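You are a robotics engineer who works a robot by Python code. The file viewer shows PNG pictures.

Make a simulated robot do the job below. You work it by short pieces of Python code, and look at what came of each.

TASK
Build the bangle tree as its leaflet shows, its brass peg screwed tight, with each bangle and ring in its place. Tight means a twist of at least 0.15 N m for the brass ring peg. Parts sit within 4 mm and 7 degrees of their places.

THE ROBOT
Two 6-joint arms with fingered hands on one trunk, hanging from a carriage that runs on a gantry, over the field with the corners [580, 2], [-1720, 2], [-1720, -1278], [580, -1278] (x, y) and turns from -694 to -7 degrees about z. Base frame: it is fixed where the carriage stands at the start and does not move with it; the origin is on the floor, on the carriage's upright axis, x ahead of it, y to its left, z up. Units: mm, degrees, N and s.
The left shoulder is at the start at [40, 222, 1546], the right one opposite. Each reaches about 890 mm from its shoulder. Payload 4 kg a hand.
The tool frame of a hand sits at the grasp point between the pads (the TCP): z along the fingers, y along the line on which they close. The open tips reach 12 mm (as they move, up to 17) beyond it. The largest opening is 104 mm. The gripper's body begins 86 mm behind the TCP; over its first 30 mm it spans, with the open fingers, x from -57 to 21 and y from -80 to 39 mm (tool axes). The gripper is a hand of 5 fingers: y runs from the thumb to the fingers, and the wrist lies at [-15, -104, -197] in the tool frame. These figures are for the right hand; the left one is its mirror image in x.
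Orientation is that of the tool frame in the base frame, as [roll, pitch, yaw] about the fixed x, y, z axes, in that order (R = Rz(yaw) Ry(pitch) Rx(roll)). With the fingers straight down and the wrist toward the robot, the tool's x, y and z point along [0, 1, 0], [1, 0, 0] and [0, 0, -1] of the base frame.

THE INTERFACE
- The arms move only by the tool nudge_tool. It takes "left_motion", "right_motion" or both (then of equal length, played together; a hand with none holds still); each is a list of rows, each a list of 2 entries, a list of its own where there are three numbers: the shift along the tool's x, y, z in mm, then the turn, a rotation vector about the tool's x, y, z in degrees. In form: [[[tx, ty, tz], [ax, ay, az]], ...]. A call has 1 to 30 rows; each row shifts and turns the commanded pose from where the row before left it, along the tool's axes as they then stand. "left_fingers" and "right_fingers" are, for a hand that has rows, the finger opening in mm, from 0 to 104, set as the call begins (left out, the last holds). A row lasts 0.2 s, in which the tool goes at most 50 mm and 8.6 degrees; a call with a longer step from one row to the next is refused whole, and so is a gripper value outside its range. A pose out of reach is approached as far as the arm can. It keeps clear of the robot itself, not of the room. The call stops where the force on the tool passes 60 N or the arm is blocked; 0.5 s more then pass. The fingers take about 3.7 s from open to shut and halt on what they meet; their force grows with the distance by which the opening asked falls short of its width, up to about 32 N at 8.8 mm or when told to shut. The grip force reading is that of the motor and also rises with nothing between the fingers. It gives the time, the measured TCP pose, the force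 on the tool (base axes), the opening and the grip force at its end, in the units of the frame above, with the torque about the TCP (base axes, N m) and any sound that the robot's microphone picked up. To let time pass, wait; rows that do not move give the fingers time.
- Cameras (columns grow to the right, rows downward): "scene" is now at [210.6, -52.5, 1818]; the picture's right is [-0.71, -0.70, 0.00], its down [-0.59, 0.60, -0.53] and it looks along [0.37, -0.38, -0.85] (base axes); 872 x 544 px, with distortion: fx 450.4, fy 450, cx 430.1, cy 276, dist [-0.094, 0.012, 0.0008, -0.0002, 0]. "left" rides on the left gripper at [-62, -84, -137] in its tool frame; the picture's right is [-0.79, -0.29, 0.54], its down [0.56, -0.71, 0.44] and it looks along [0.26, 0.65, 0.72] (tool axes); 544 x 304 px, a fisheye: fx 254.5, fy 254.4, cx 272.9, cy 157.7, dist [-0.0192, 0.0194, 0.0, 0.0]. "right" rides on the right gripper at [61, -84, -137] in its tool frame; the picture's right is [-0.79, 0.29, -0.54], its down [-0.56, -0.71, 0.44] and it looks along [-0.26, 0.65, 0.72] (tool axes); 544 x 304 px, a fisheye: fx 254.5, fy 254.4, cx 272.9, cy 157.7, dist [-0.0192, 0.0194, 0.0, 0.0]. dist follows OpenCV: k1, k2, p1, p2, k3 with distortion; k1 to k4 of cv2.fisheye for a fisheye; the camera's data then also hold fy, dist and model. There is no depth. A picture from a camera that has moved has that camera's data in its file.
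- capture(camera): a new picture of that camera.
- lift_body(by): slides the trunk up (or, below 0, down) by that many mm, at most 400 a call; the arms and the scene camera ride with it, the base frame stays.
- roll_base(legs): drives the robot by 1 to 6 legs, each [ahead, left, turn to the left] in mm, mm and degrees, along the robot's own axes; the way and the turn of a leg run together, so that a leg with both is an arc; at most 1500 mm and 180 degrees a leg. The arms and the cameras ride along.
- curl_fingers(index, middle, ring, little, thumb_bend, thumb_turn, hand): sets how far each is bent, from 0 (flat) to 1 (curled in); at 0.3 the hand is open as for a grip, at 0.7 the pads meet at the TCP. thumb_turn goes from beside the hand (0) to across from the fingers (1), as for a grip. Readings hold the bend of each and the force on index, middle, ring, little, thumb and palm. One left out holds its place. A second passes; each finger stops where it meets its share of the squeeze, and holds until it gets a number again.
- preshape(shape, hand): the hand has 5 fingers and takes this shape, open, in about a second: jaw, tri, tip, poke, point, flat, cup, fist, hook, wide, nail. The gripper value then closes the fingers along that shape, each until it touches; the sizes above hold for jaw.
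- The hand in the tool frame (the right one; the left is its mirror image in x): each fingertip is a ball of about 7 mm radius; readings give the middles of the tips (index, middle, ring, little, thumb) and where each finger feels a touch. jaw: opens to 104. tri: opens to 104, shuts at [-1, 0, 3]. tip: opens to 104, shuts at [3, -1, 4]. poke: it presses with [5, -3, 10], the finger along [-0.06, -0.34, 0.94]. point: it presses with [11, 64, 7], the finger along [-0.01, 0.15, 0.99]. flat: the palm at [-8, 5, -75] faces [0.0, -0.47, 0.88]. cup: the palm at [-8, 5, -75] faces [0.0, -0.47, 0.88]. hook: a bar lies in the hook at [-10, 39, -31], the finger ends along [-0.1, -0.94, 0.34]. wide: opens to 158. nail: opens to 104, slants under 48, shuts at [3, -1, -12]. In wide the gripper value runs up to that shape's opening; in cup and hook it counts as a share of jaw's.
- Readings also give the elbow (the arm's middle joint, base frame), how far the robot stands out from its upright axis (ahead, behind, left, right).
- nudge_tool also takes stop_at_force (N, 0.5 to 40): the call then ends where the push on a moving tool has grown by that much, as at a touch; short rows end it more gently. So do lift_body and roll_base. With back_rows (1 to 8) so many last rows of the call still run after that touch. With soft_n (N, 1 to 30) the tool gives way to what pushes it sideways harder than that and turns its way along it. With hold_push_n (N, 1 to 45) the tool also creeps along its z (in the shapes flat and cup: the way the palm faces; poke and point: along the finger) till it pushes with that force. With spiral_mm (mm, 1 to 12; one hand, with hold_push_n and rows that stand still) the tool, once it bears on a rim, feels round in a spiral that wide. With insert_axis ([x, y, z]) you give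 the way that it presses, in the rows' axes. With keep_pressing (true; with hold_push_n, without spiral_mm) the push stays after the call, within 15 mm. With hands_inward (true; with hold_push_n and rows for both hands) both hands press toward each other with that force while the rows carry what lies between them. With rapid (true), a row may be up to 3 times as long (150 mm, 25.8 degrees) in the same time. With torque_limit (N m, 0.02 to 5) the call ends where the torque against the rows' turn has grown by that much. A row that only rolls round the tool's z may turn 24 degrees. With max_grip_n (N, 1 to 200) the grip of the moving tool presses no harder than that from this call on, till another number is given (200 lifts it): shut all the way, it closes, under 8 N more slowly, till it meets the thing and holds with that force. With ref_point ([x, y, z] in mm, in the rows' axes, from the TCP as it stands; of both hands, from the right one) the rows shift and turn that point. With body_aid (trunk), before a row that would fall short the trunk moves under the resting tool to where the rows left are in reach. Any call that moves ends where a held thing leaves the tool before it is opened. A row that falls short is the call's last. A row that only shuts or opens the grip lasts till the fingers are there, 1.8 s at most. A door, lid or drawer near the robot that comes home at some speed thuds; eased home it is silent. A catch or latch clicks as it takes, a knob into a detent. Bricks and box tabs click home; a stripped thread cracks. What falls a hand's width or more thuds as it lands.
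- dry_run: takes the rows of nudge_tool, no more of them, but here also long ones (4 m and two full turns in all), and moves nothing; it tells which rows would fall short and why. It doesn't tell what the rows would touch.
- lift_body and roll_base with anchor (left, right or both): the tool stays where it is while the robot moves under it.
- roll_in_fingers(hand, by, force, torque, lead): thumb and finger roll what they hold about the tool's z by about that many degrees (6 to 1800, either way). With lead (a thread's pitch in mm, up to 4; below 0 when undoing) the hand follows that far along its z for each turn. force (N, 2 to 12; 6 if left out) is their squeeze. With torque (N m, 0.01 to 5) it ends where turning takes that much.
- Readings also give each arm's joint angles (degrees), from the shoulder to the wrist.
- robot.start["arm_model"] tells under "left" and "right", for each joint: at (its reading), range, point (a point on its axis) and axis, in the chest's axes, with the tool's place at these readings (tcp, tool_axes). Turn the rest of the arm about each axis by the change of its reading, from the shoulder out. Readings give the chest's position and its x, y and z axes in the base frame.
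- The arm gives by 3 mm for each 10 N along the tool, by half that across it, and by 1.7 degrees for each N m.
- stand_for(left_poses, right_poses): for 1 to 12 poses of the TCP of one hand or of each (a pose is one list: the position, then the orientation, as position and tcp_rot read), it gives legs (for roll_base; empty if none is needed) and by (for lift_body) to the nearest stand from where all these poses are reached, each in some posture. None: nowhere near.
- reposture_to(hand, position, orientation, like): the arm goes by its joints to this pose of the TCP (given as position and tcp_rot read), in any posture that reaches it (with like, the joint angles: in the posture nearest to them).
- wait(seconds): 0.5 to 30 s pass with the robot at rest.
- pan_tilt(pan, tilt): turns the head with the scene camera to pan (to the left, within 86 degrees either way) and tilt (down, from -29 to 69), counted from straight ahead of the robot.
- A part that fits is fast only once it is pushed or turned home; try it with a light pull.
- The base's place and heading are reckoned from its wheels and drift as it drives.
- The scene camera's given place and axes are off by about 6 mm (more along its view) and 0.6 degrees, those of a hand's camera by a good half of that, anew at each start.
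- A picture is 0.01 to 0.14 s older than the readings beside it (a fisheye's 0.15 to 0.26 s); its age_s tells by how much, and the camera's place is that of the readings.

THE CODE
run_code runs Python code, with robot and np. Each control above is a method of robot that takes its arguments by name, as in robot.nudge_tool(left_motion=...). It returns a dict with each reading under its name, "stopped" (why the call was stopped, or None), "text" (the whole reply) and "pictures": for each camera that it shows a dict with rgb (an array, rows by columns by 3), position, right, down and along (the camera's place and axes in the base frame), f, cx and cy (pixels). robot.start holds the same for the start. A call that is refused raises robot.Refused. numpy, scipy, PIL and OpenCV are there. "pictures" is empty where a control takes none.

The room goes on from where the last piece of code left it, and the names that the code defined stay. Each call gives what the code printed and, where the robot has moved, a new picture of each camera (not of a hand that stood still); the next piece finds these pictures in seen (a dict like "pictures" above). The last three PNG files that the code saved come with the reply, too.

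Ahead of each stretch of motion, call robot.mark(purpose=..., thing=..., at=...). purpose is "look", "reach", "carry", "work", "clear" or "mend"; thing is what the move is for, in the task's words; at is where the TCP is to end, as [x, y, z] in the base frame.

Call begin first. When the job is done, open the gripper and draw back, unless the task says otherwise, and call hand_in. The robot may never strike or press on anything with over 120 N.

Request:
begin()

```text
The code runs in /workdir/runs/start0.
time_s: 0.0
left_position: [382.0, 347.3, 1058.4]
left_tcp_rot: [179.9, -0.1, 89.9]
left_ft_force: [0.0, 0.1, 0.1]
left_moment: [0.01, 0.0, 0.02]
left_opening: 103.8
left_grasp_force: 0.1
left_shape: jaw
left_bend: [0.3, 0.3, 0.3, 0.3, 0.3, 0.98]
left_finger forces: [0.0, 0.0, 0.0, 0.1, 0.1, 0.0]
left_fingertips: [[-11.2, 57.8, 3.3], [10.3, 59.1, 3.7], [31.0, 58.9, 0.1], [55.7, 54.9, -18.3], [-0.8, -58.6, 2.6]]
left_joint angles: [-19.8, 21.3, 0.0, 119.5, 13.1, -61.5, 11.7]
left_elbow: [-40.7, 345.1, 1234.2]
right_position: [281.5, -423.4, 1059.5]
right_tcp_rot: [180.0, 0.0, 89.8]
right_ft_force: [-0.5, 0.1, 0.7]
right_moment: [-0.04, 0.06, 0.02]
right_opening: 103.7
right_grasp_force: 0.1
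right_shape: jaw
right_bend: [0.3, 0.3, 0.3, 0.3, 0.3, 0.98]
right_finger forces: [0.0, 0.0, 0.0, 0.0, 0.0, 0.1]
right_fingertips: [[10.6, 58.0, 2.6], [-10.6, 59.6, 4.1], [-31.5, 58.7, -0.1], [-55.0, 54.6, -17.9], [-0.5, -58.9, 1.3]]
right_joint angles: [-52.1, 55.8, 0.0, 120.1, 1.6, -30.6, 54.5]
right_elbow: [-92.7, -506.3, 1402.9]
trunk travel left (down, up): [-719.0, 81.0]
robot x, y, heading: [2.2, -4.4, -0.0]
stands out: [457.0, 170.0, 414.0, 588.0]
chest position: [-1.3, -1.5, 1544.3]
chest axes: [[1.0, 0.0, 0.0], [0.0, 1.0, 0.0], [0.0, 0.0, 1.0]]
head pan, tilt: [-45.5, 57.8]
at 0 s; pictures: scene, right, left
```

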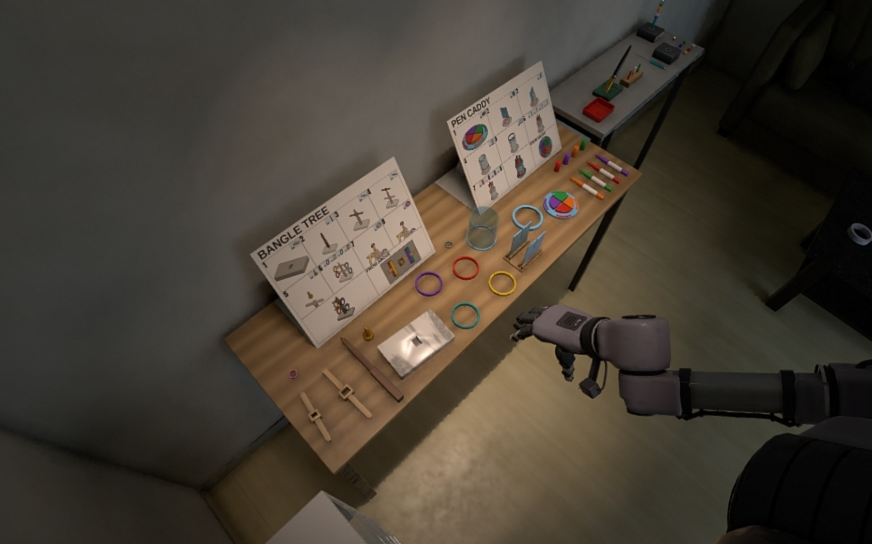

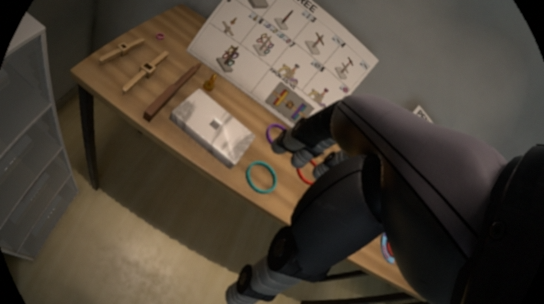

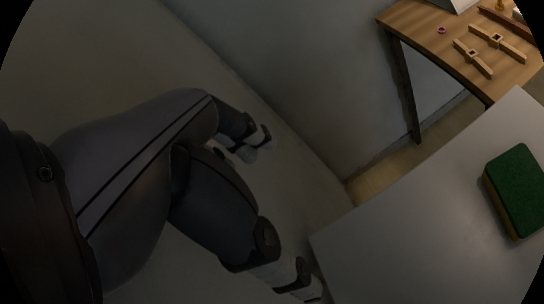

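```python
import cv2, json
from PIL import Image
s=robot.start
print(s.keys())
for k,v in s['pictures'].items():
    print(k,{a:b for a,b in v.items() if a!='rgb'})
print(s['arm_model'])
im=s['pictures']['scene']['rgb']
def crop(im,x0,y0,x1,y1,sc,name):
    c=Image.fromarray(im[y0:y1,x0:x1]).resize(((x1-x0)*sc,(y1-y0)*sc),Image.BICUBIC); c.save(name)
crop(im,240,145,450,355,5,'a.png')
crop(im,270,230,530,460,4,'b.png')
```

```text
dict_keys(['stopped', 'text', 'time_s', 'left_position', 'left_tcp_rot', 'left_ft_force', 'left_moment', 'left_opening', 'left_grasp_force', 'left_shape', 'left_bend', 'left_finger forces', 'left_fingertips', 'left_joint angles', 'left_elbow', 'right_position', 'right_tcp_rot', 'right_ft_force', 'right_moment', 'right_opening', 'right_grasp_force', 'right_shape', 'right_bend', 'right_finger forces', 'right_fingertips', 'right_joint angles', 'right_elbow', 'trunk travel left (down, up)', 'robot x, y, heading', 'stands out', 'chest position', 'chest axes', 'head pan, tilt', 'pictures', 'arm_model'])
scene {'position': array([ 210.6,  -52.5, 1818. ]), 'right': array([-0.7129, -0.7012,  0.    ]), 'down': array([-0.5935,  0.6034, -0.5326]), 'along': array([ 0.3734, -0.3797, -0.8464]), 'f': 450.4, 'cx': 430.1, 'cy': 276.0, 'fy': 450.0, 'dist': array([-0.094 ,  0.012 ,  0.0008, -0.0002,  0.    ]), 'model': 'radial', 'age_s': 0.11}
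right {'position': array([ 198.4, -363.6, 1195.4]), 'right': array([ 0.2889, -0.7888,  0.5425]), 'down': array([-0.7056, -0.5585, -0.4362]), 'along': array([ 0.6472, -0.2568, -0.7178]), 'f': 254.5, 'cx': 272.9, 'cy': 157.7, 'fy': 254.4, 'dist': array([-0.0192,  0.0194,  0.    ,  0.    ]), 'model': 'fisheye', 'age_s': 0.194}
left {'position': array([ 297. ,  287.7, 1196.6]), 'right': array([-0.2877, -0.7886, -0.5433]), 'down': array([-0.7058,  0.5581, -0.4363]), 'along': array([ 0.6474,  0.2579, -0.7172]), 'f': 254.5, 'cx': 272.9, 'cy': 157.7, 'fy': 254.4, 'dist': array([-0.0192,  0.0194,  0.    ,  0.    ]), 'model': 'fisheye', 'age_s': 0.251}
{'left': {'at': [-19.77, 21.25, 0.0, 119.49, 13.07, -61.52, 11.71], 'range': [[-66.0, 170.0], [-23.0, 147.0], [0.0, 0.0], [2.0, 144.0], [-164.0, 164.0], [-115.0, 115.0], [-172.0, 172.0]], 'point': [[40.0, 152.4, 0.0], [40.0, 223.0, 0.0], [7.5, 260.4, -90.5], [-40.0, 347.7, -312.0], [62.0, 339.6, -326.6], [276.8, 363.4, -290.1], [309.9, 363.4, -334.1]], 'axis': [[0.0, -1.0, 0.0], [0.9411, 0.0, -0.3382], [0.0, 0.0, 0.0], [-0.1226, -0.932, -0.3411], [-0.9743, 0.1784, -0.1373], [-0.1621, -0.9792, -0.122], [-0.602, 0.0001, 0.7985]], 'slides': [False, False, False, False, False, False, False], 'tcp': [381.3, 348.4, -487.4], 'tool_axes': [[0.0, 1.0, -0.0001], [1.0, 0.0, 0.0002], [0.0002, -0.0001, -1.0]]}, 'right': {'at': [-52.05, 55.85, 0.0, 120.13, 1.56, -30.65, 54.49], 'range': [[-66.0, 170.0], [-23.0, 147.0], [0.0, 0.0], [2.0, 144.0], [-164.0, 164.0], [-115.0, 115.0], [-172.0, 172.0]], 'point': [[40.0, -152.3, 0.0], [40.0, -223.0, 0.0], [-5.7, -308.4, -35.6], [-93.7, -507.8, -142.7], [-21.4, -488.4, -214.0], [177.6, -437.5, -290.2], [210.7, -437.4, -334.1]], 'axis': [[0.0, -1.0, 0.0], [-0.6149, 0.0, 0.7886], [0.0, 0.0, 0.0], [0.6526, -0.5614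, 0.5089], [0.7541, 0.4154, -0.5087], [0.6503, -0.5807, 0.4898], [0.6019, 0.0005, -0.7986]], 'slides': [False, False, False, False, False, False, False], 'tcp': [282.1, -422.3, -487.4], 'tool_axes': [[-0.0004, 1.0, 0.0003], [1.0, 0.0004, 0.0001], [0.0001, 0.0003, -1.0]]}}
at 0 s; pictures: a.png, b.png
```

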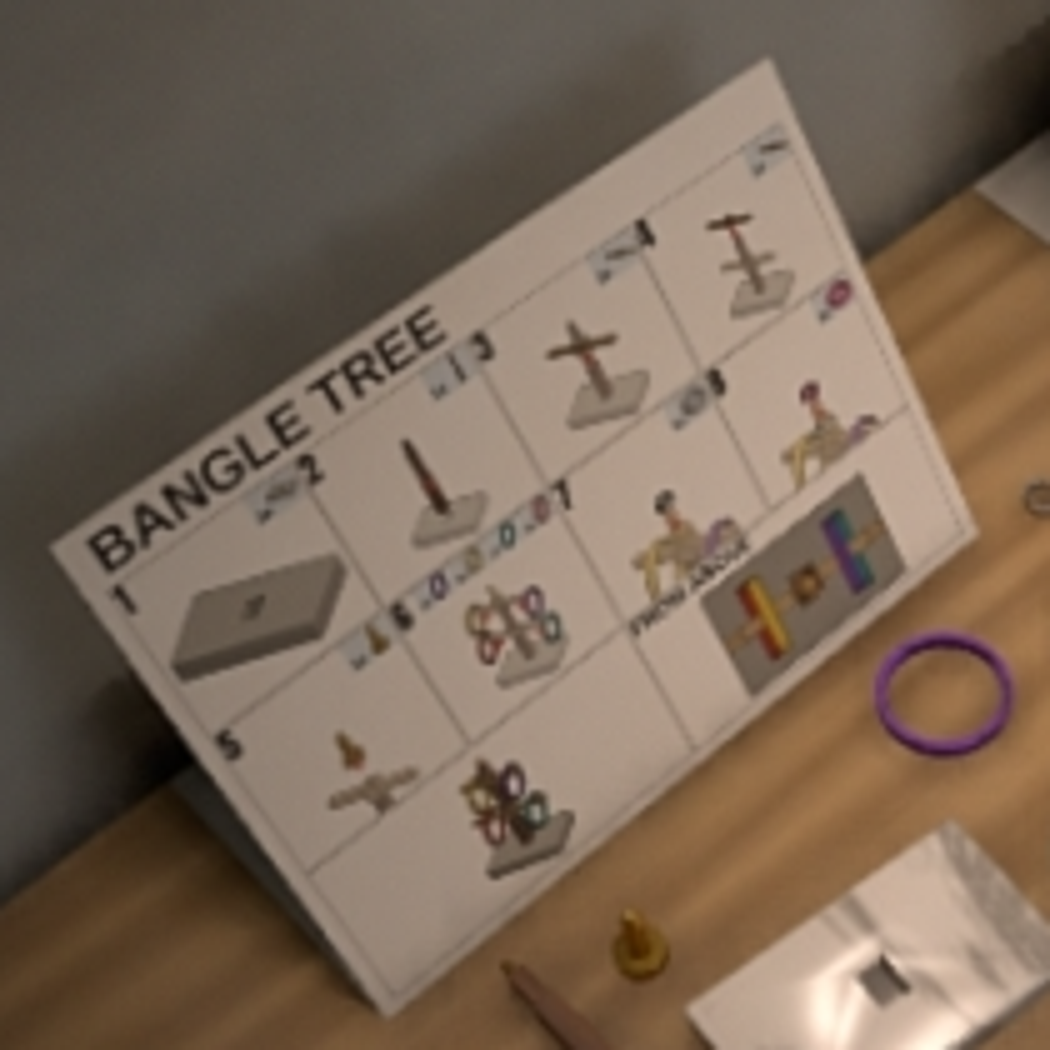

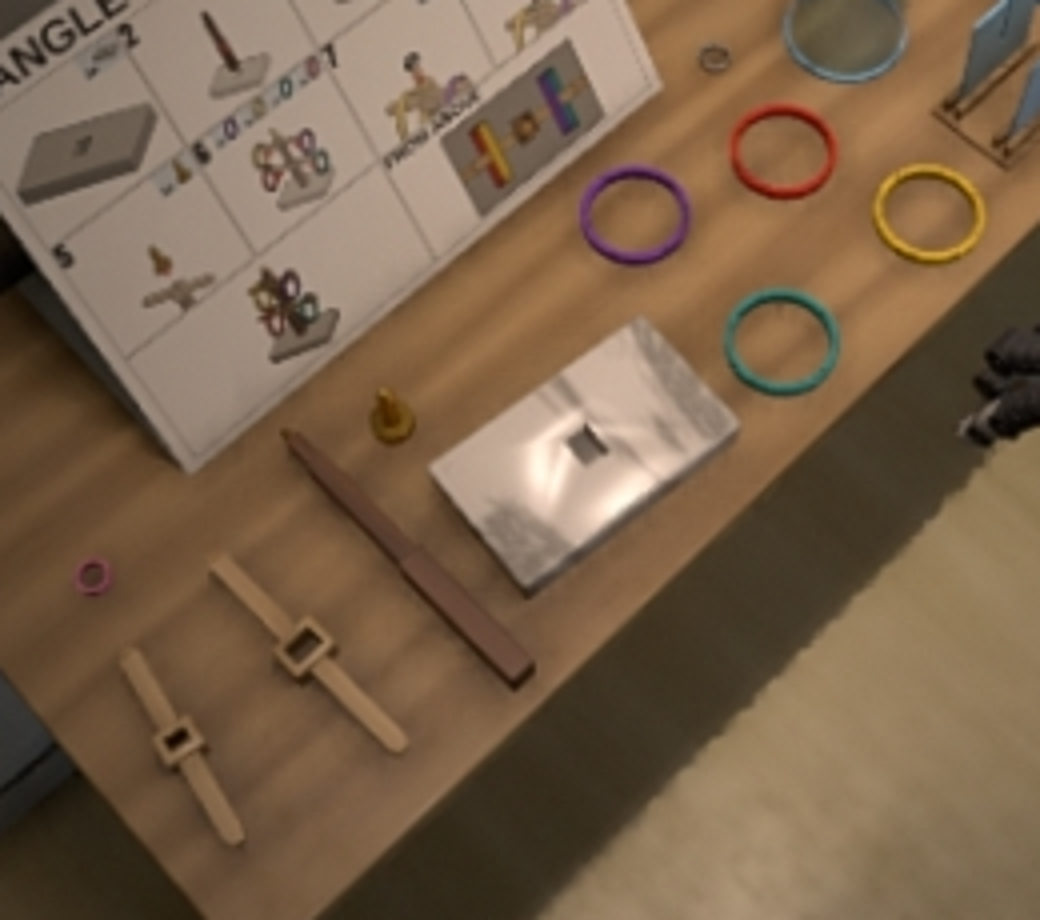

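```python
from scipy.spatial.transform import Rotation as Rot
from scipy.optimize import least_squares
np.set_printoptions(precision=2,suppress=True,linewidth=160)
def camR(c): 
    M=np.array([c['right'],c['down'],c['along']],float).T
    u,_,vt=np.linalg.svd(M); return u@vt
def K(c): return np.array([[c['f'],0,c['cx']],[0,c.get('fy',c['f']),c['cy']],[0,0,1.]])
def ray(c,uv):
    p=np.array(uv,float).reshape(-1,1,2)
    if c['model']=='fisheye': n=cv2.fisheye.undistortPoints(p,K(c),np.array(c['dist'],float))
    else: n=cv2.undistortPointsIter(p,K(c),np.array(c['dist'],float),None,None,(3,50,1e-9))
    n=n.reshape(-1,2); d=np.c_[n,np.ones(len(n))]@camR(c).T
    d/=np.linalg.norm(d,axis=1)[:,None]
    return d[0] if np.ndim(uv)==1 else d
def proj(c,P):
    Q=(np.array(P,float).reshape(-1,3)-c['position'])@camR(c)
    if c['model']=='fisheye':
        r=np.hypot(Q[:,0],Q[:,1]); th=np.arctan2(r,Q[:,2]); k=c['dist']
        td=th*(1+k[0]*th**2+k[1]*th**4)
        uv=np.c_[c['f']*td*Q[:,0]/(r+1e-12)+c['cx'],c['fy']*td*Q[:,1]/(r+1e-12)+c['cy']]
    else:
        uv=cv2.projectPoints(Q.reshape(-1,1,3),np.zeros(3),np.zeros(3),K(c),np.array(c['dist'],float))[0].reshape(-1,2)
    return uv[0] if np.ndim(P)==1 else uv
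def onz(c,uv,z):
    d=ray(c,uv); t=(z-c['position'][2])/d[...,2]
    return c['position']+d*np.asarray(t)[...,None]
def tri(obs):
    A=np.zeros((3,3));b=np.zeros(3)
    for c,uv in obs:
        d=ray(c,uv);M=np.eye(3)-np.outer(d,d);A+=M;b+=M@c['position']
    P=np.linalg.solve(A,b)
    return P,[np.round(proj(c,P)-uv,1) for c,uv in obs]
S0=s['pictures']['scene'];R0=s['pictures']['right'];L0=s['pictures']['left']
print('pink',tri([(S0,(293,374)),(R0,(160,36)),(L0,(441.5,30))]))
print('teal',tri([(S0,(465,315)),(R0,(261,177))]))
print('hole',tri([(S0,(416.3,340.5)),(R0,(215,124.5))]))
print('corner',tri([(S0,(224,338)),(L0,(375,19)),(R0,(181,5))]))
print('corner',tri([(S0,(333,472)),(R0,(71,69))]))
for n,uv in dict(c1=(224,338),c2=(333,472),c3=(642,173),lf1=(317,348),lf2=(435,252),silver=(448,244),yellow=(502,283),red=(465.5,268),purple=(428.5,283.5),peg=(368,335),short=(314,414),long=(346,392),shelf=(323,490)).items():
    print(n,onz(S0,uv,750))
```

```text
pink (array([710.87, -92.11, 765.67]), [array([ 3.2, -0.5]), array([-0.1, -1.3]), array([-1.8,  0.6])])
teal (array([ 530.59, -512.05,  749.1 ]), [array([ 0.4, -0.7]), array([-1. , -0.2])])
hole (array([ 563.63, -361.96,  768.81]), [array([ 0.1, -0.3]), array([-0.4,  0. ])])
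corner (array([923.97, -18.52, 751.66]), [array([2.9, 1. ]), array([-2. ,  0.1]), array([ 0.8, -0.6])])
corner (array([473.8 ,  -9.35, 745.14]), [array([0.1, 0.3]), array([ 0.3, -0.1])])
c1 [933.18 -14.3  750.  ]
c2 [473.21  -9.82 750.  ]
c3 [  460.17 -1327.55   750.  ]
lf1 [ 735.54 -172.71  750.  ]
lf2 [ 729.4  -600.27  750.  ]
silver [ 722.25 -647.66  750.  ]
yellow [ 523.13 -655.47  750.  ]
red [ 629.08 -621.14  750.  ]
purple [ 667.74 -510.98  750.  ]
peg [ 669.77 -289.52  750.  ]
short [606.63 -61.56 750.  ]
long [ 593.84 -150.82  750.  ]
shelf [459.48  30.46 750.  ]
at 0 s; pictures: none, as the robot has not moved
```

```python
print('shelf',tri([(S0,(323,490)),(L0,(518,86)),(R0,(46,27))]))
print('leaf top right',tri([(S0,(394,156.5)),(R0,(379,60))]))
print('leaf bl',tri([(S0,(317,348)),(R0,(187,50)),(L0,(457,14))]))
for uv in [(309,237),(520,190)]: print(onz(L0,uv,880))
AM=s['arm_model']
def fk_chest(h,q,full=False):
    m=AM[h];Rm=np.eye(3);t=np.zeros(3);pts=[]
    for i in range(7):
        a=np.array(m['axis'][i]);p=np.array(m['point'][i])
        pts.append(Rm@p+t)
        if np.linalg.norm(a)<0.5: continue
        Ri=Rot.from_rotvec(a/np.linalg.norm(a)*np.radians(q[i]-m['at'][i])).as_matrix()
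        t=Rm@(p-Ri@p)+t;Rm=Rm@Ri
    P=Rm@np.array(m['tcp'])+t;Rt=Rm@np.array(m['tool_axes']).T
    return (P,Rt,pts) if full else (P,Rt)
print(fk_chest('right',s['right_joint angles']))
print(fk_chest('right',[0,0,0,0,0,0,0],True))
print(fk_chest('left',[0,0,0,90,0,0,0],True))
c1=robot.capture(camera='scene');c2=robot.capture(camera='scene')
print(np.abs(c1['pictures']['scene']['rgb'].astype(float)-c2['pictures']['scene']['rgb']).mean(), c1['text'])
```

```text
shelf (array([425.69,  14.15, 879.18]), [array([ 3.7, -1. ]), array([-3.7, -0.5]), array([-1.5, -1.2])])
leaf top right (array([ 876.1 , -601.59, 1024.38]), [array([ 0.7, -0.6]), array([-0.7, -0.3])])
leaf bl (array([ 725.16, -177.  ,  765.41]), [array([ 2.5, -0.8]), array([-0.4, -1.3]), array([-1.1,  0.7])])
[423.46 396.45 880.  ]
[313.95 129.92 880.  ]
(array([ 281.5 , -422.22, -487.85]), array([[ 0.,  1., -0.],
       [ 1., -0.,  0.],
       [ 0., -0., -1.]]))
(array([   4.82, -270.47, -873.35]), array([[ 0. ,  0.8, -0.6],
       [ 1. , -0. ,  0. ],
       [ 0. , -0.6, -0.8]]), [array([  40. , -152.3,    0. ]), array([  40., -223.,    0.]), array([  39.96, -223.  , -103.19]), array([  70.29, -223.  , -344.14]), array([  40.02, -223.01, -442.99]), array([  39.99, -285.54, -652.96]), array([  40.06, -285.5 , -707.94])])
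(array([ 599.58,  270.58, -409.65]), array([[-0. ,  0.6,  0.8],
       [ 1. , -0. ,  0. ],
       [ 0. ,  0.8, -0.6]]), [array([ 40. , 152.4,   0. ]), array([ 40., 223.,   0.]), array([  40.03,  223.01, -103.18]), array([  70.25,  223.  , -344.06]), array([ 169.07,  222.97, -374.35]), array([ 379.12,  285.55, -374.32]), array([ 434.18,  285.55, -374.38])])
0.7987539912754092 taken
at 0 s; pictures: none, as the robot has not moved
```

```python
def b2(u,v): return (270+(u+.5)/4-.5,230+(v+.5)/4-.5)
for n,uv,z in [('b1',(430,467),770),('b2',(641,318),770),('b3',(738,425),770),('b4',(527,587),770),('hole',(586,443),770),('butt',(520,673),770),('tip',(285,431),760),('L1',(217,563),760),('L2',(402,748),760),('S1',(128,653),760),('S2',(236,840),760)]:
    print(n,onz(S0,b2(*uv),z))
IDX=[0,1,3,4,5,6]
LIM=np.array(AM['right']['range'])[IDX]
def rodr(a,t):
    c,s_=np.cos(t),np.sin(t);x,y,z=a;C=1-c
    return np.array([[c+x*x*C,x*y*C-z*s_,x*z*C+y*s_],[y*x*C+z*s_,c+y*y*C,y*z*C-x*s_],[z*x*C-y*s_,z*y*C+x*s_,c+z*z*C]])
MM={h:dict(a=[np.array(AM[h]['axis'][i])/np.linalg.norm(AM[h]['axis'][i]) for i in IDX],p=[np.array(AM[h]['point'][i]) for i in IDX],at=np.array(AM[h]['at'])[IDX],tcp=np.array(AM[h]['tcp']),T=Rot.from_matrix(np.array(AM[h]['tool_axes']).T).as_matrix()) for h in AM}
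def fkJ(h,q):
    m=MM[h];Rm=np.eye(3);t=np.zeros(3);ps=[];ax=[]
    for i in range(6):
        p=m['p'][i];ps.append(Rm@p+t);ax.append(Rm@m['a'][i])
        Ri=rodr(m['a'][i],np.radians(q[i]-m['at'][i]));t=Rm@(p-Ri@p)+t;Rm=Rm@Ri
    P=Rm@m['tcp']+t;ps=np.array(ps);ax=np.array(ax)
    J=np.r_[np.cross(ax,P-ps).T/300,ax.T]
    return P,Rm@m['T'],J,ps
def logR(M): return cv2.Rodrigues(np.ascontiguousarray(M))[0].ravel()
def ik1(h,P,Rm,q0,it=40):
    q=np.array(q0,float)
    for _ in range(it):
        p,r,J,_p=fkJ(h,q);e=np.r_[(P-p)/300,logR(Rm@r.T)]
        n=np.linalg.norm(e)
        if n<3e-4:break
        dq=J.T@np.linalg.solve(J@J.T+(1e-4+0.02*n*n)*np.eye(6),e)
        q=np.clip(q+np.degrees(dq)*min(1,0.6/np.abs(dq).max()),LIM[:,0],LIM[:,1])
    return q,n
rng=np.random.default_rng(0)
def ikall(h,P,Rm,n=25):
    out=[]
    for _ in range(n):
        q,e=ik1(h,P,Rm,rng.uniform(LIM[:,0],LIM[:,1]))
        if e<1e-3 and not any(np.abs(q-o).max()<3 for o in out): out.append(q)
    return out
def Rz(a): return Rot.from_euler('z',a,degrees=True).as_matrix()
def Rx(a): return Rot.from_euler('x',a,degrees=True).as_matrix()
def Ry(a): return Rot.from_euler('y',a,degrees=True).as_matrix()
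DOWN=np.array([[0,1,0],[1,0,0],[0,0,-1.]]).T
def tochest(st,P,Rm):
    x,y,z,hd=st;A=Rz(-hd);return A@(np.array(P,float)-[x,y,z]),A@Rm
def show(h,st,P,Rm,n=''):
    sol=ikall(h,*tochest(st,P,Rm))
    print(n,h,[np.round(q).astype(int).tolist() for q in sol])
for st in [(120,-380,1350,0),(200,-380,1350,0),(150,-250,1350,0)]:
    print(st)
    for h in ['left','right']:
        for yaw in (90,-90):
            show(h,st,(580,-230,760),Rz(yaw)@DOWN,'post %d'%yaw)
```

```text
b1 [ 621.33 -280.48  770.  ]
b2 [ 601.22 -448.84  770.  ]
b3 [ 503.33 -437.22  770.  ]
b4 [ 521.11 -269.08  770.  ]
hole [ 563.32 -360.81  770.  ]
butt [ 485.58 -229.45  770.  ]
tip [ 710.1  -233.61  760.  ]
L1 [ 671.22 -146.49  760.  ]
L2 [ 504.68 -151.46  760.  ]
S1 [664.65 -71.97 760.  ]
S2 [532.48 -48.48 760.  ]
(120, -380, 1350, 0)
post 90 left [[13, -16, 74, 127, 91, -85]]
post -90 left [[16, -2, 73, 35, -89, -90], [18, 8, 56, -134, 80, 76]]
post 90 right [[31, -20, 28, -157, 56, 88]]
post -90 right []
(200, -380, 1350, 0)
post 90 left [[-3, -21, 92, 122, 89, -90]]
post -90 left [[2, -3, 91, 34, -93, -88], [3, 10, 74, -132, 82, 81]]
post 90 right []
post -90 right []
(150, -250, 1350, 0)
post 90 left []
post -90 left [[12, -19, 74, 18, -85, -88], [13, -5, 63, -147, 78, 84]]
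post 90 right [[14, -10, 61, -152, 75, 85]]
post -90 right []
at 0 s; pictures: none, as the robot has not moved
```

```python
robot.mark(purpose="reach",thing="bangle tree parts",at=[530,-110,890])
r=robot.roll_base(legs=[[148,-456,0]]);print(r['stopped'],r['robot x, y, heading'])
r=robot.lift_body(by=-150);print(r['stopped'])
r=robot.pan_tilt(pan=10,tilt=66);print(r['text'])
```

```text
None [147.3, -456.3, 0.1]
None
time_s: 7.1
left_position: [529.2, -106.5, 908.5]
left_tcp_rot: [-180.0, -0.1, 90.3]
left_ft_force: [0.6, -0.7, -0.2]
left_moment: [0.06, -0.01, -0.01]
left_opening: 103.8
left_grasp_force: 0.0
left_shape: jaw
left_bend: [0.3, 0.3, 0.3, 0.3, 0.3, 0.98]
left_finger forces: [0.1, 0.0, 0.1, 0.0, 0.0, 0.1]
left_fingertips: [[-11.2, 57.8, 3.3], [10.3, 59.1, 3.7], [31.0, 58.9, 0.1], [55.7, 54.9, -18.3], [-0.8, -58.6, 2.6]]
left_joint angles: [-19.8, 21.3, 0.0, 119.5, 13.1, -61.4, 11.7]
left_elbow: [108.8, -109.2, 1081.3]
right_position: [432.2, -878.7, 909.6]
right_tcp_rot: [-180.0, 0.0, 90.2]
right_ft_force: [-0.1, -0.5, -0.3]
right_moment: [-0.01, 0.0, -0.02]
right_opening: 103.7
right_grasp_force: 0.0
right_shape: jaw
right_bend: [0.3, 0.3, 0.3, 0.3, 0.3, 0.98]
right_finger forces: [0.0, 0.0, 0.0, 0.1, 0.1, 0.1]
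right_fingertips: [[10.6, 58.0, 2.6], [-10.6, 59.6, 4.1], [-31.5, 58.7, -0.1], [-55.0, 54.6, -17.9], [-0.5, -58.9, 1.3]]
right_joint angles: [-52.1, 55.9, 0.0, 120.1, 1.5, -30.6, 54.6]
right_elbow: [57.0, -963.3, 1255.4]
trunk travel left (down, up): [-569.0, 231.0]
robot x, y, heading: [147.5, -456.7, 0.1]
stands out: [457.0, 170.0, 414.0, 588.0]
chest position: [147.3, -456.3, 1396.6]
chest axes: [[1.0, 0.0032, 0.0], [-0.0032, 1.0, 0.0], [0.0, 0.0, 1.0]]
head pan, tilt: [10.0, 66.0]
at 7 s; pictures: scene, right, left
```

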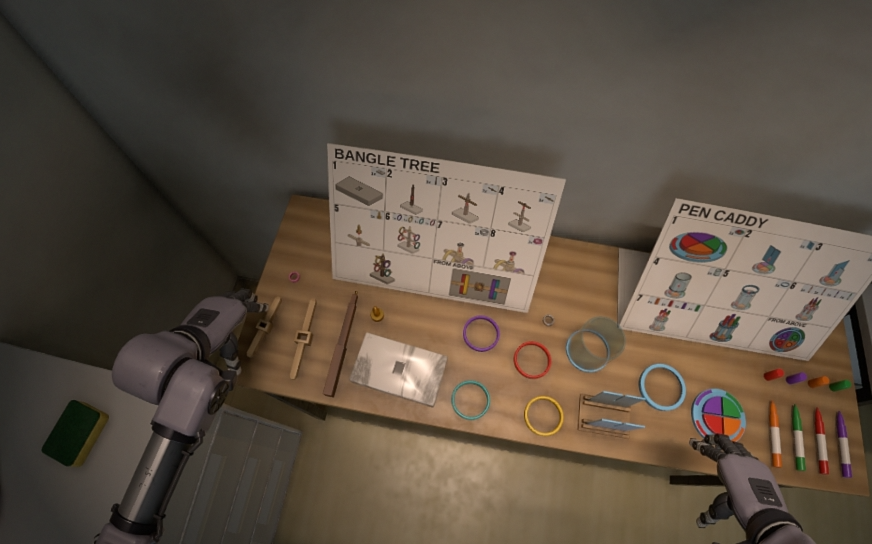

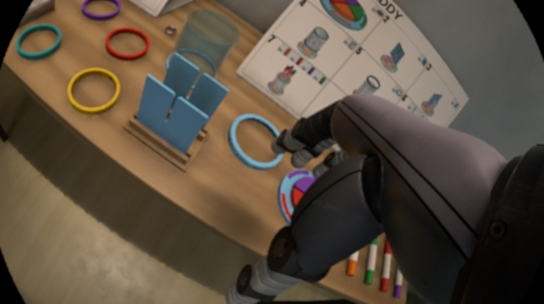

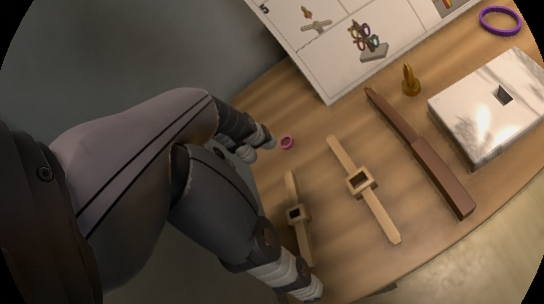

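```python
def cap(cam,n=8):
    ps=[robot.capture(camera=cam)['pictures'][cam] for _ in range(n)]
    c=dict(ps[-1]);c['rgbf']=np.mean([p['rgb'].astype(np.float32) for p in ps],0);c['rgb']=np.clip(c['rgbf']+.5,0,255).astype(np.uint8);return c
def zoom(c,x0,y0,x1,y1,sc,name,gain=1.3,pts=None,lines=None,grid=10,gamma=1.0):
    im=c.get('rgbf',c['rgb']).astype(np.float32)[y0:y1,x0:x1]
    im=cv2.resize(im,None,fx=sc,fy=sc,interpolation=cv2.INTER_LANCZOS4)
    im=np.ascontiguousarray((255*np.clip(im*gain/255,0,1)**gamma).astype(np.uint8))
    f=lambda p:(int(round(((p[0]-x0+.5)*sc-.5)*16)),int(round(((p[1]-y0+.5)*sc-.5)*16)))
    if grid:
        for x in range(-(-x0//grid)*grid,x1,grid):
            X=int((x-x0+.5)*sc);cv2.line(im,(X,0),(X,8),(255,255,0),1);cv2.putText(im,str(x),(X-12,20),0,.38,(255,255,0),1)
        for y in range(-(-y0//grid)*grid,y1,grid):
            Y=int((y-y0+.5)*sc);cv2.line(im,(0,Y),(8,Y),(255,255,0),1);cv2.putText(im,str(y),(10,Y+4),0,.38,(255,255,0),1)
    for L in (lines or []):
        uv=proj(c,np.array(L))
        for a,b in zip(uv[:-1],uv[1:]): cv2.line(im,f(a),f(b),(0,255,0),1,cv2.LINE_AA,4)
    if pts is not None:
        for p in proj(c,np.array(pts).reshape(-1,3)): cv2.circle(im,f(p),40,(0,255,255),1,cv2.LINE_AA,4)
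    Image.fromarray(im).save(name)
    return lambda u,v:(x0+(u+.5)/sc-.5,y0+(v+.5)/sc-.5)
S1=cap('scene');L1=cap('left');R1=cap('right')
za=zoom(S1,320,135,575,320,6,'a.png')
zb=zoom(L1,270,0,544,270,5,'b.png')
zc=zoom(S1,235,255,580,445,5,'c.png')
print({a:b for a,b in S1.items() if 'rgb' not in a})
```

```text
{'position': array([ 369.7, -444.8, 1658.7]), 'right': array([ 0.18, -0.98,  0.  ]), 'down': array([-0.9 , -0.16, -0.41]), 'along': array([ 0.4 ,  0.07, -0.91]), 'f': 450.4, 'cx': 430.1, 'cy': 276.0, 'fy': 450.0, 'dist': array([-0.09,  0.01,  0.  , -0.  ,  0.  ]), 'model': 'radial', 'age_s': 0.098}
at 7 s; pictures: a.png, b.png, c.png
```

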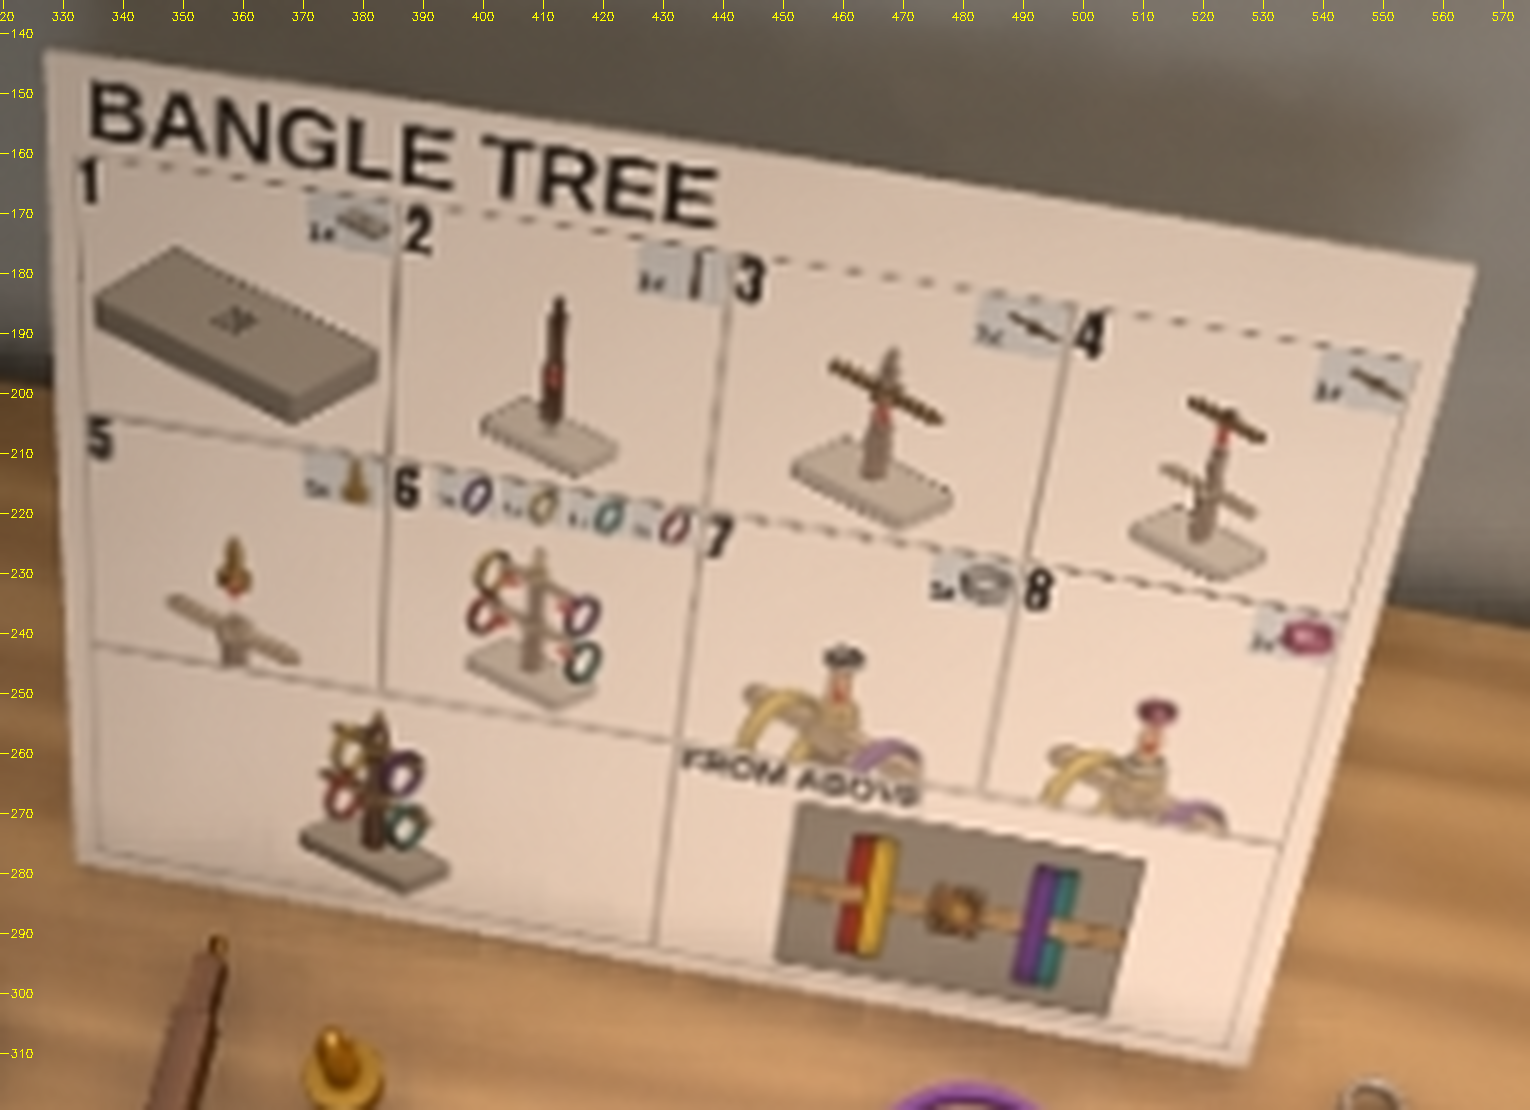

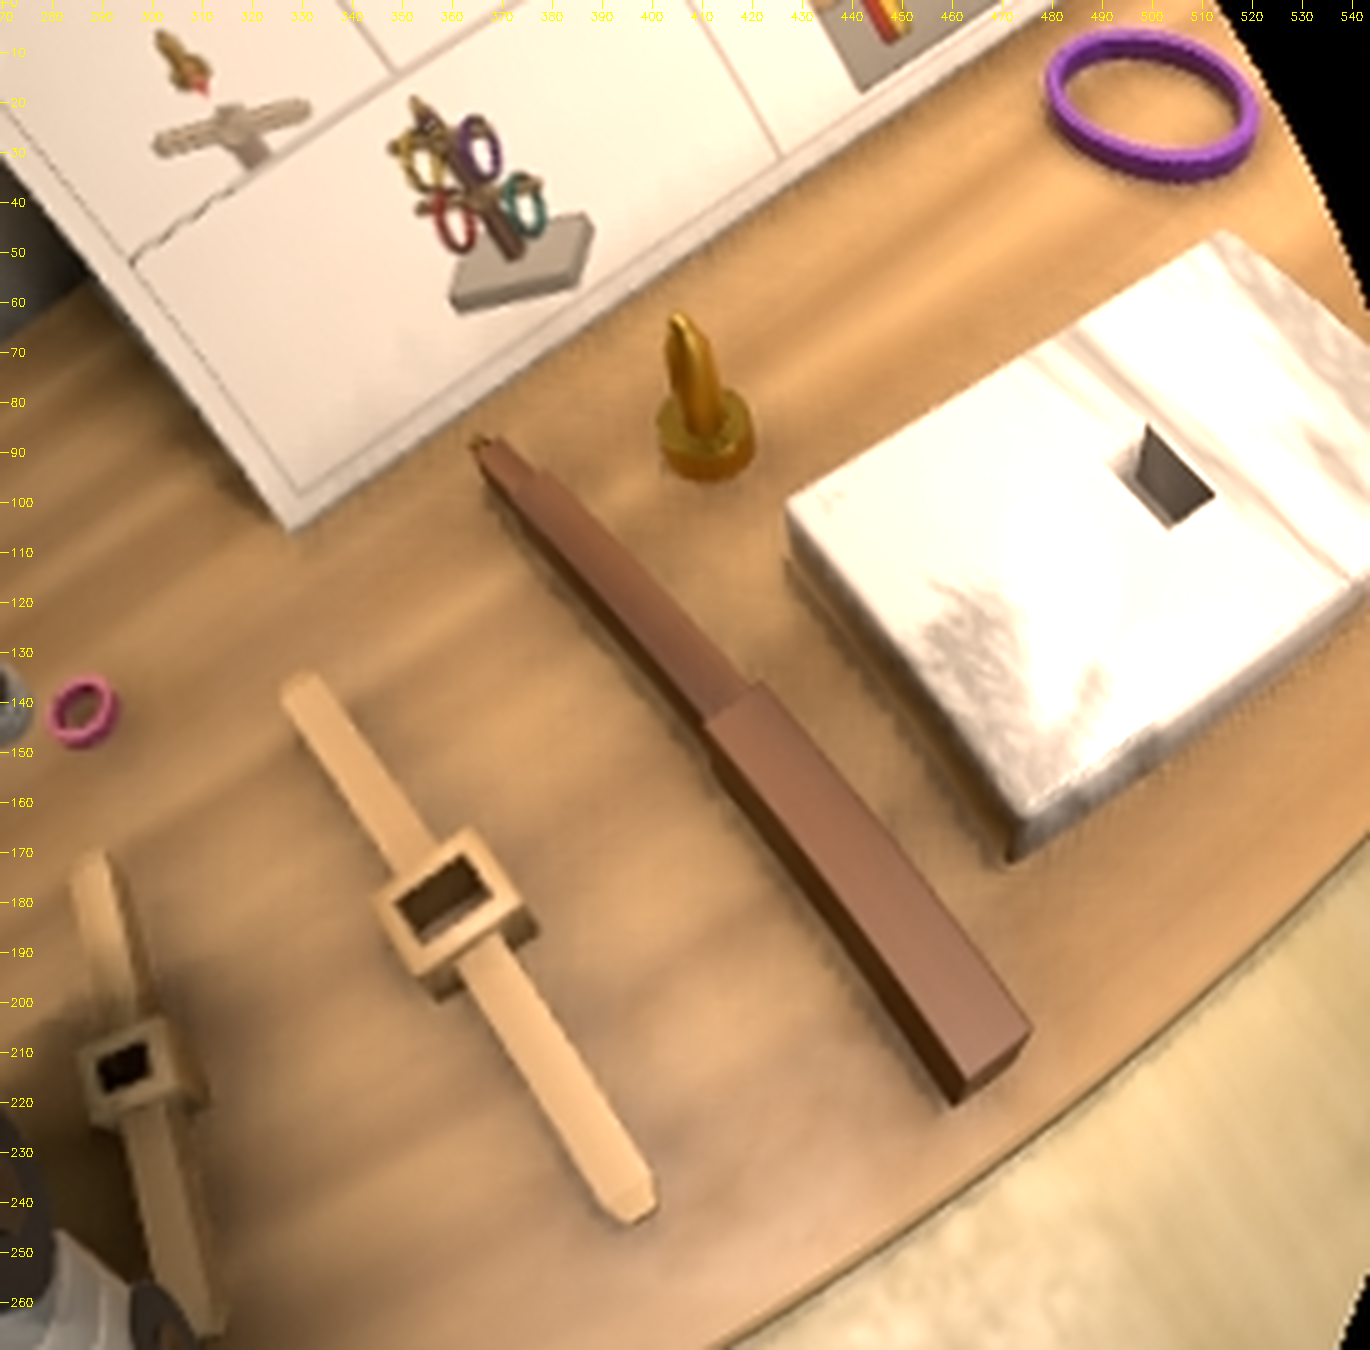

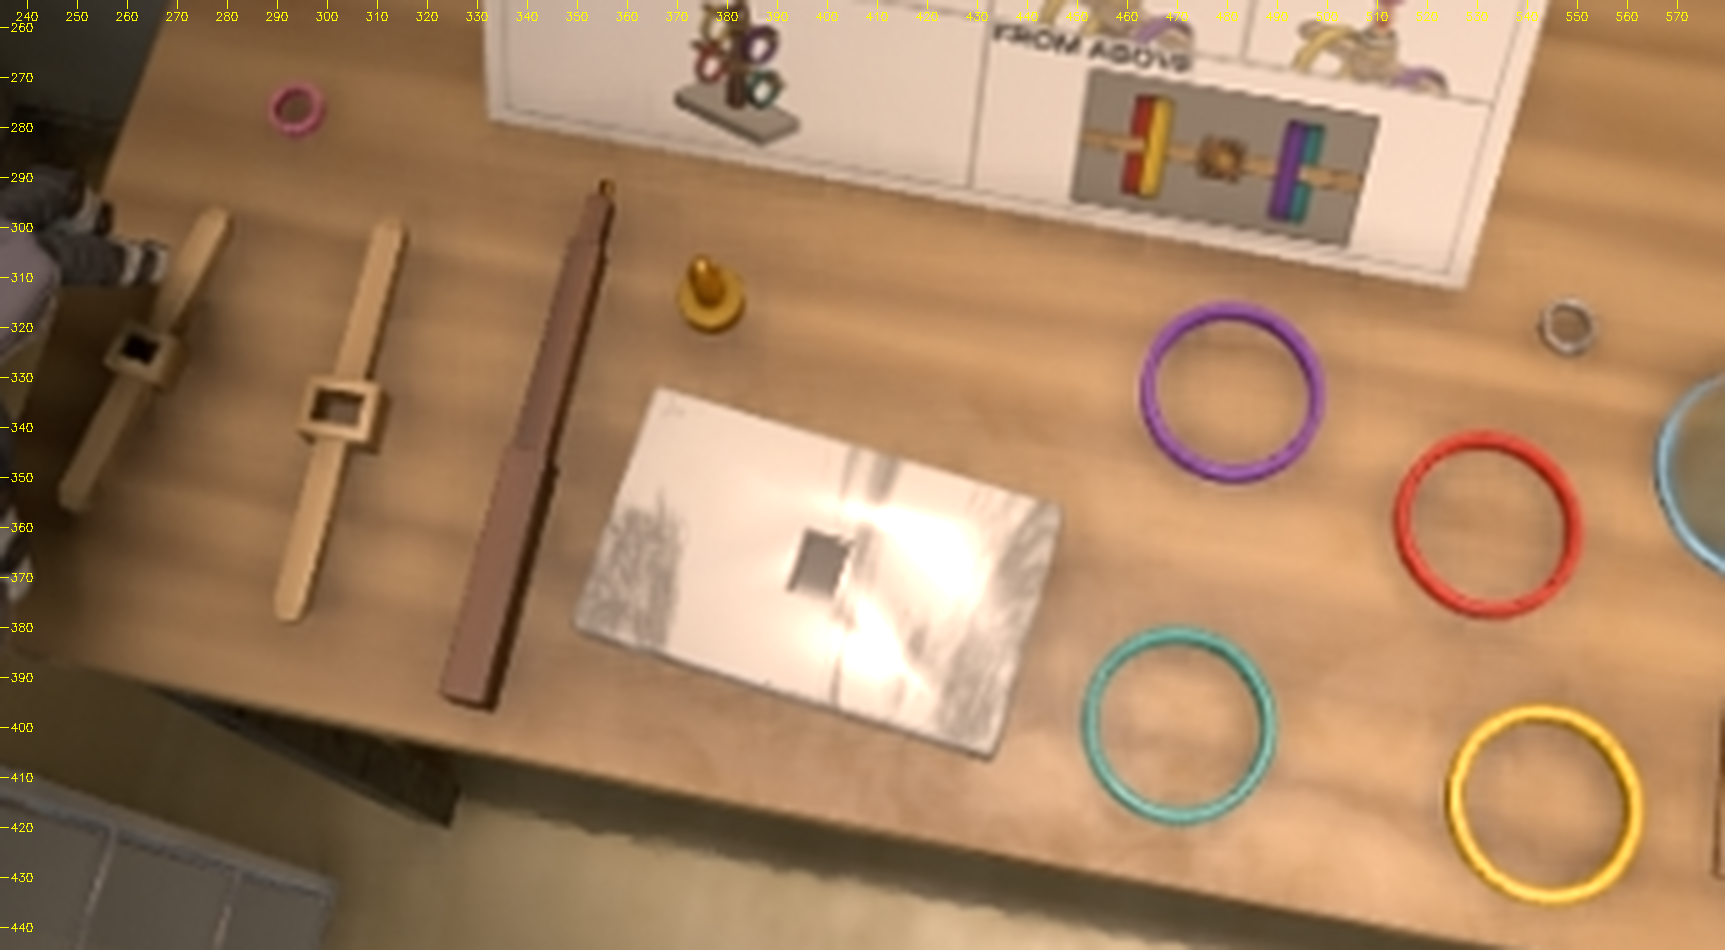

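```python
z1=zoom(L1,350,50,440,160,12,'a.png',gain=1.5,gamma=.8)
z2=zoom(L1,415,35,544,230,7,'b.png',gain=1.0)
z3=zoom(S1,315,283,455,412,10,'c.png',gain=1.0)
```

```text
at 7 s; pictures: a.png, b.png, c.png
```

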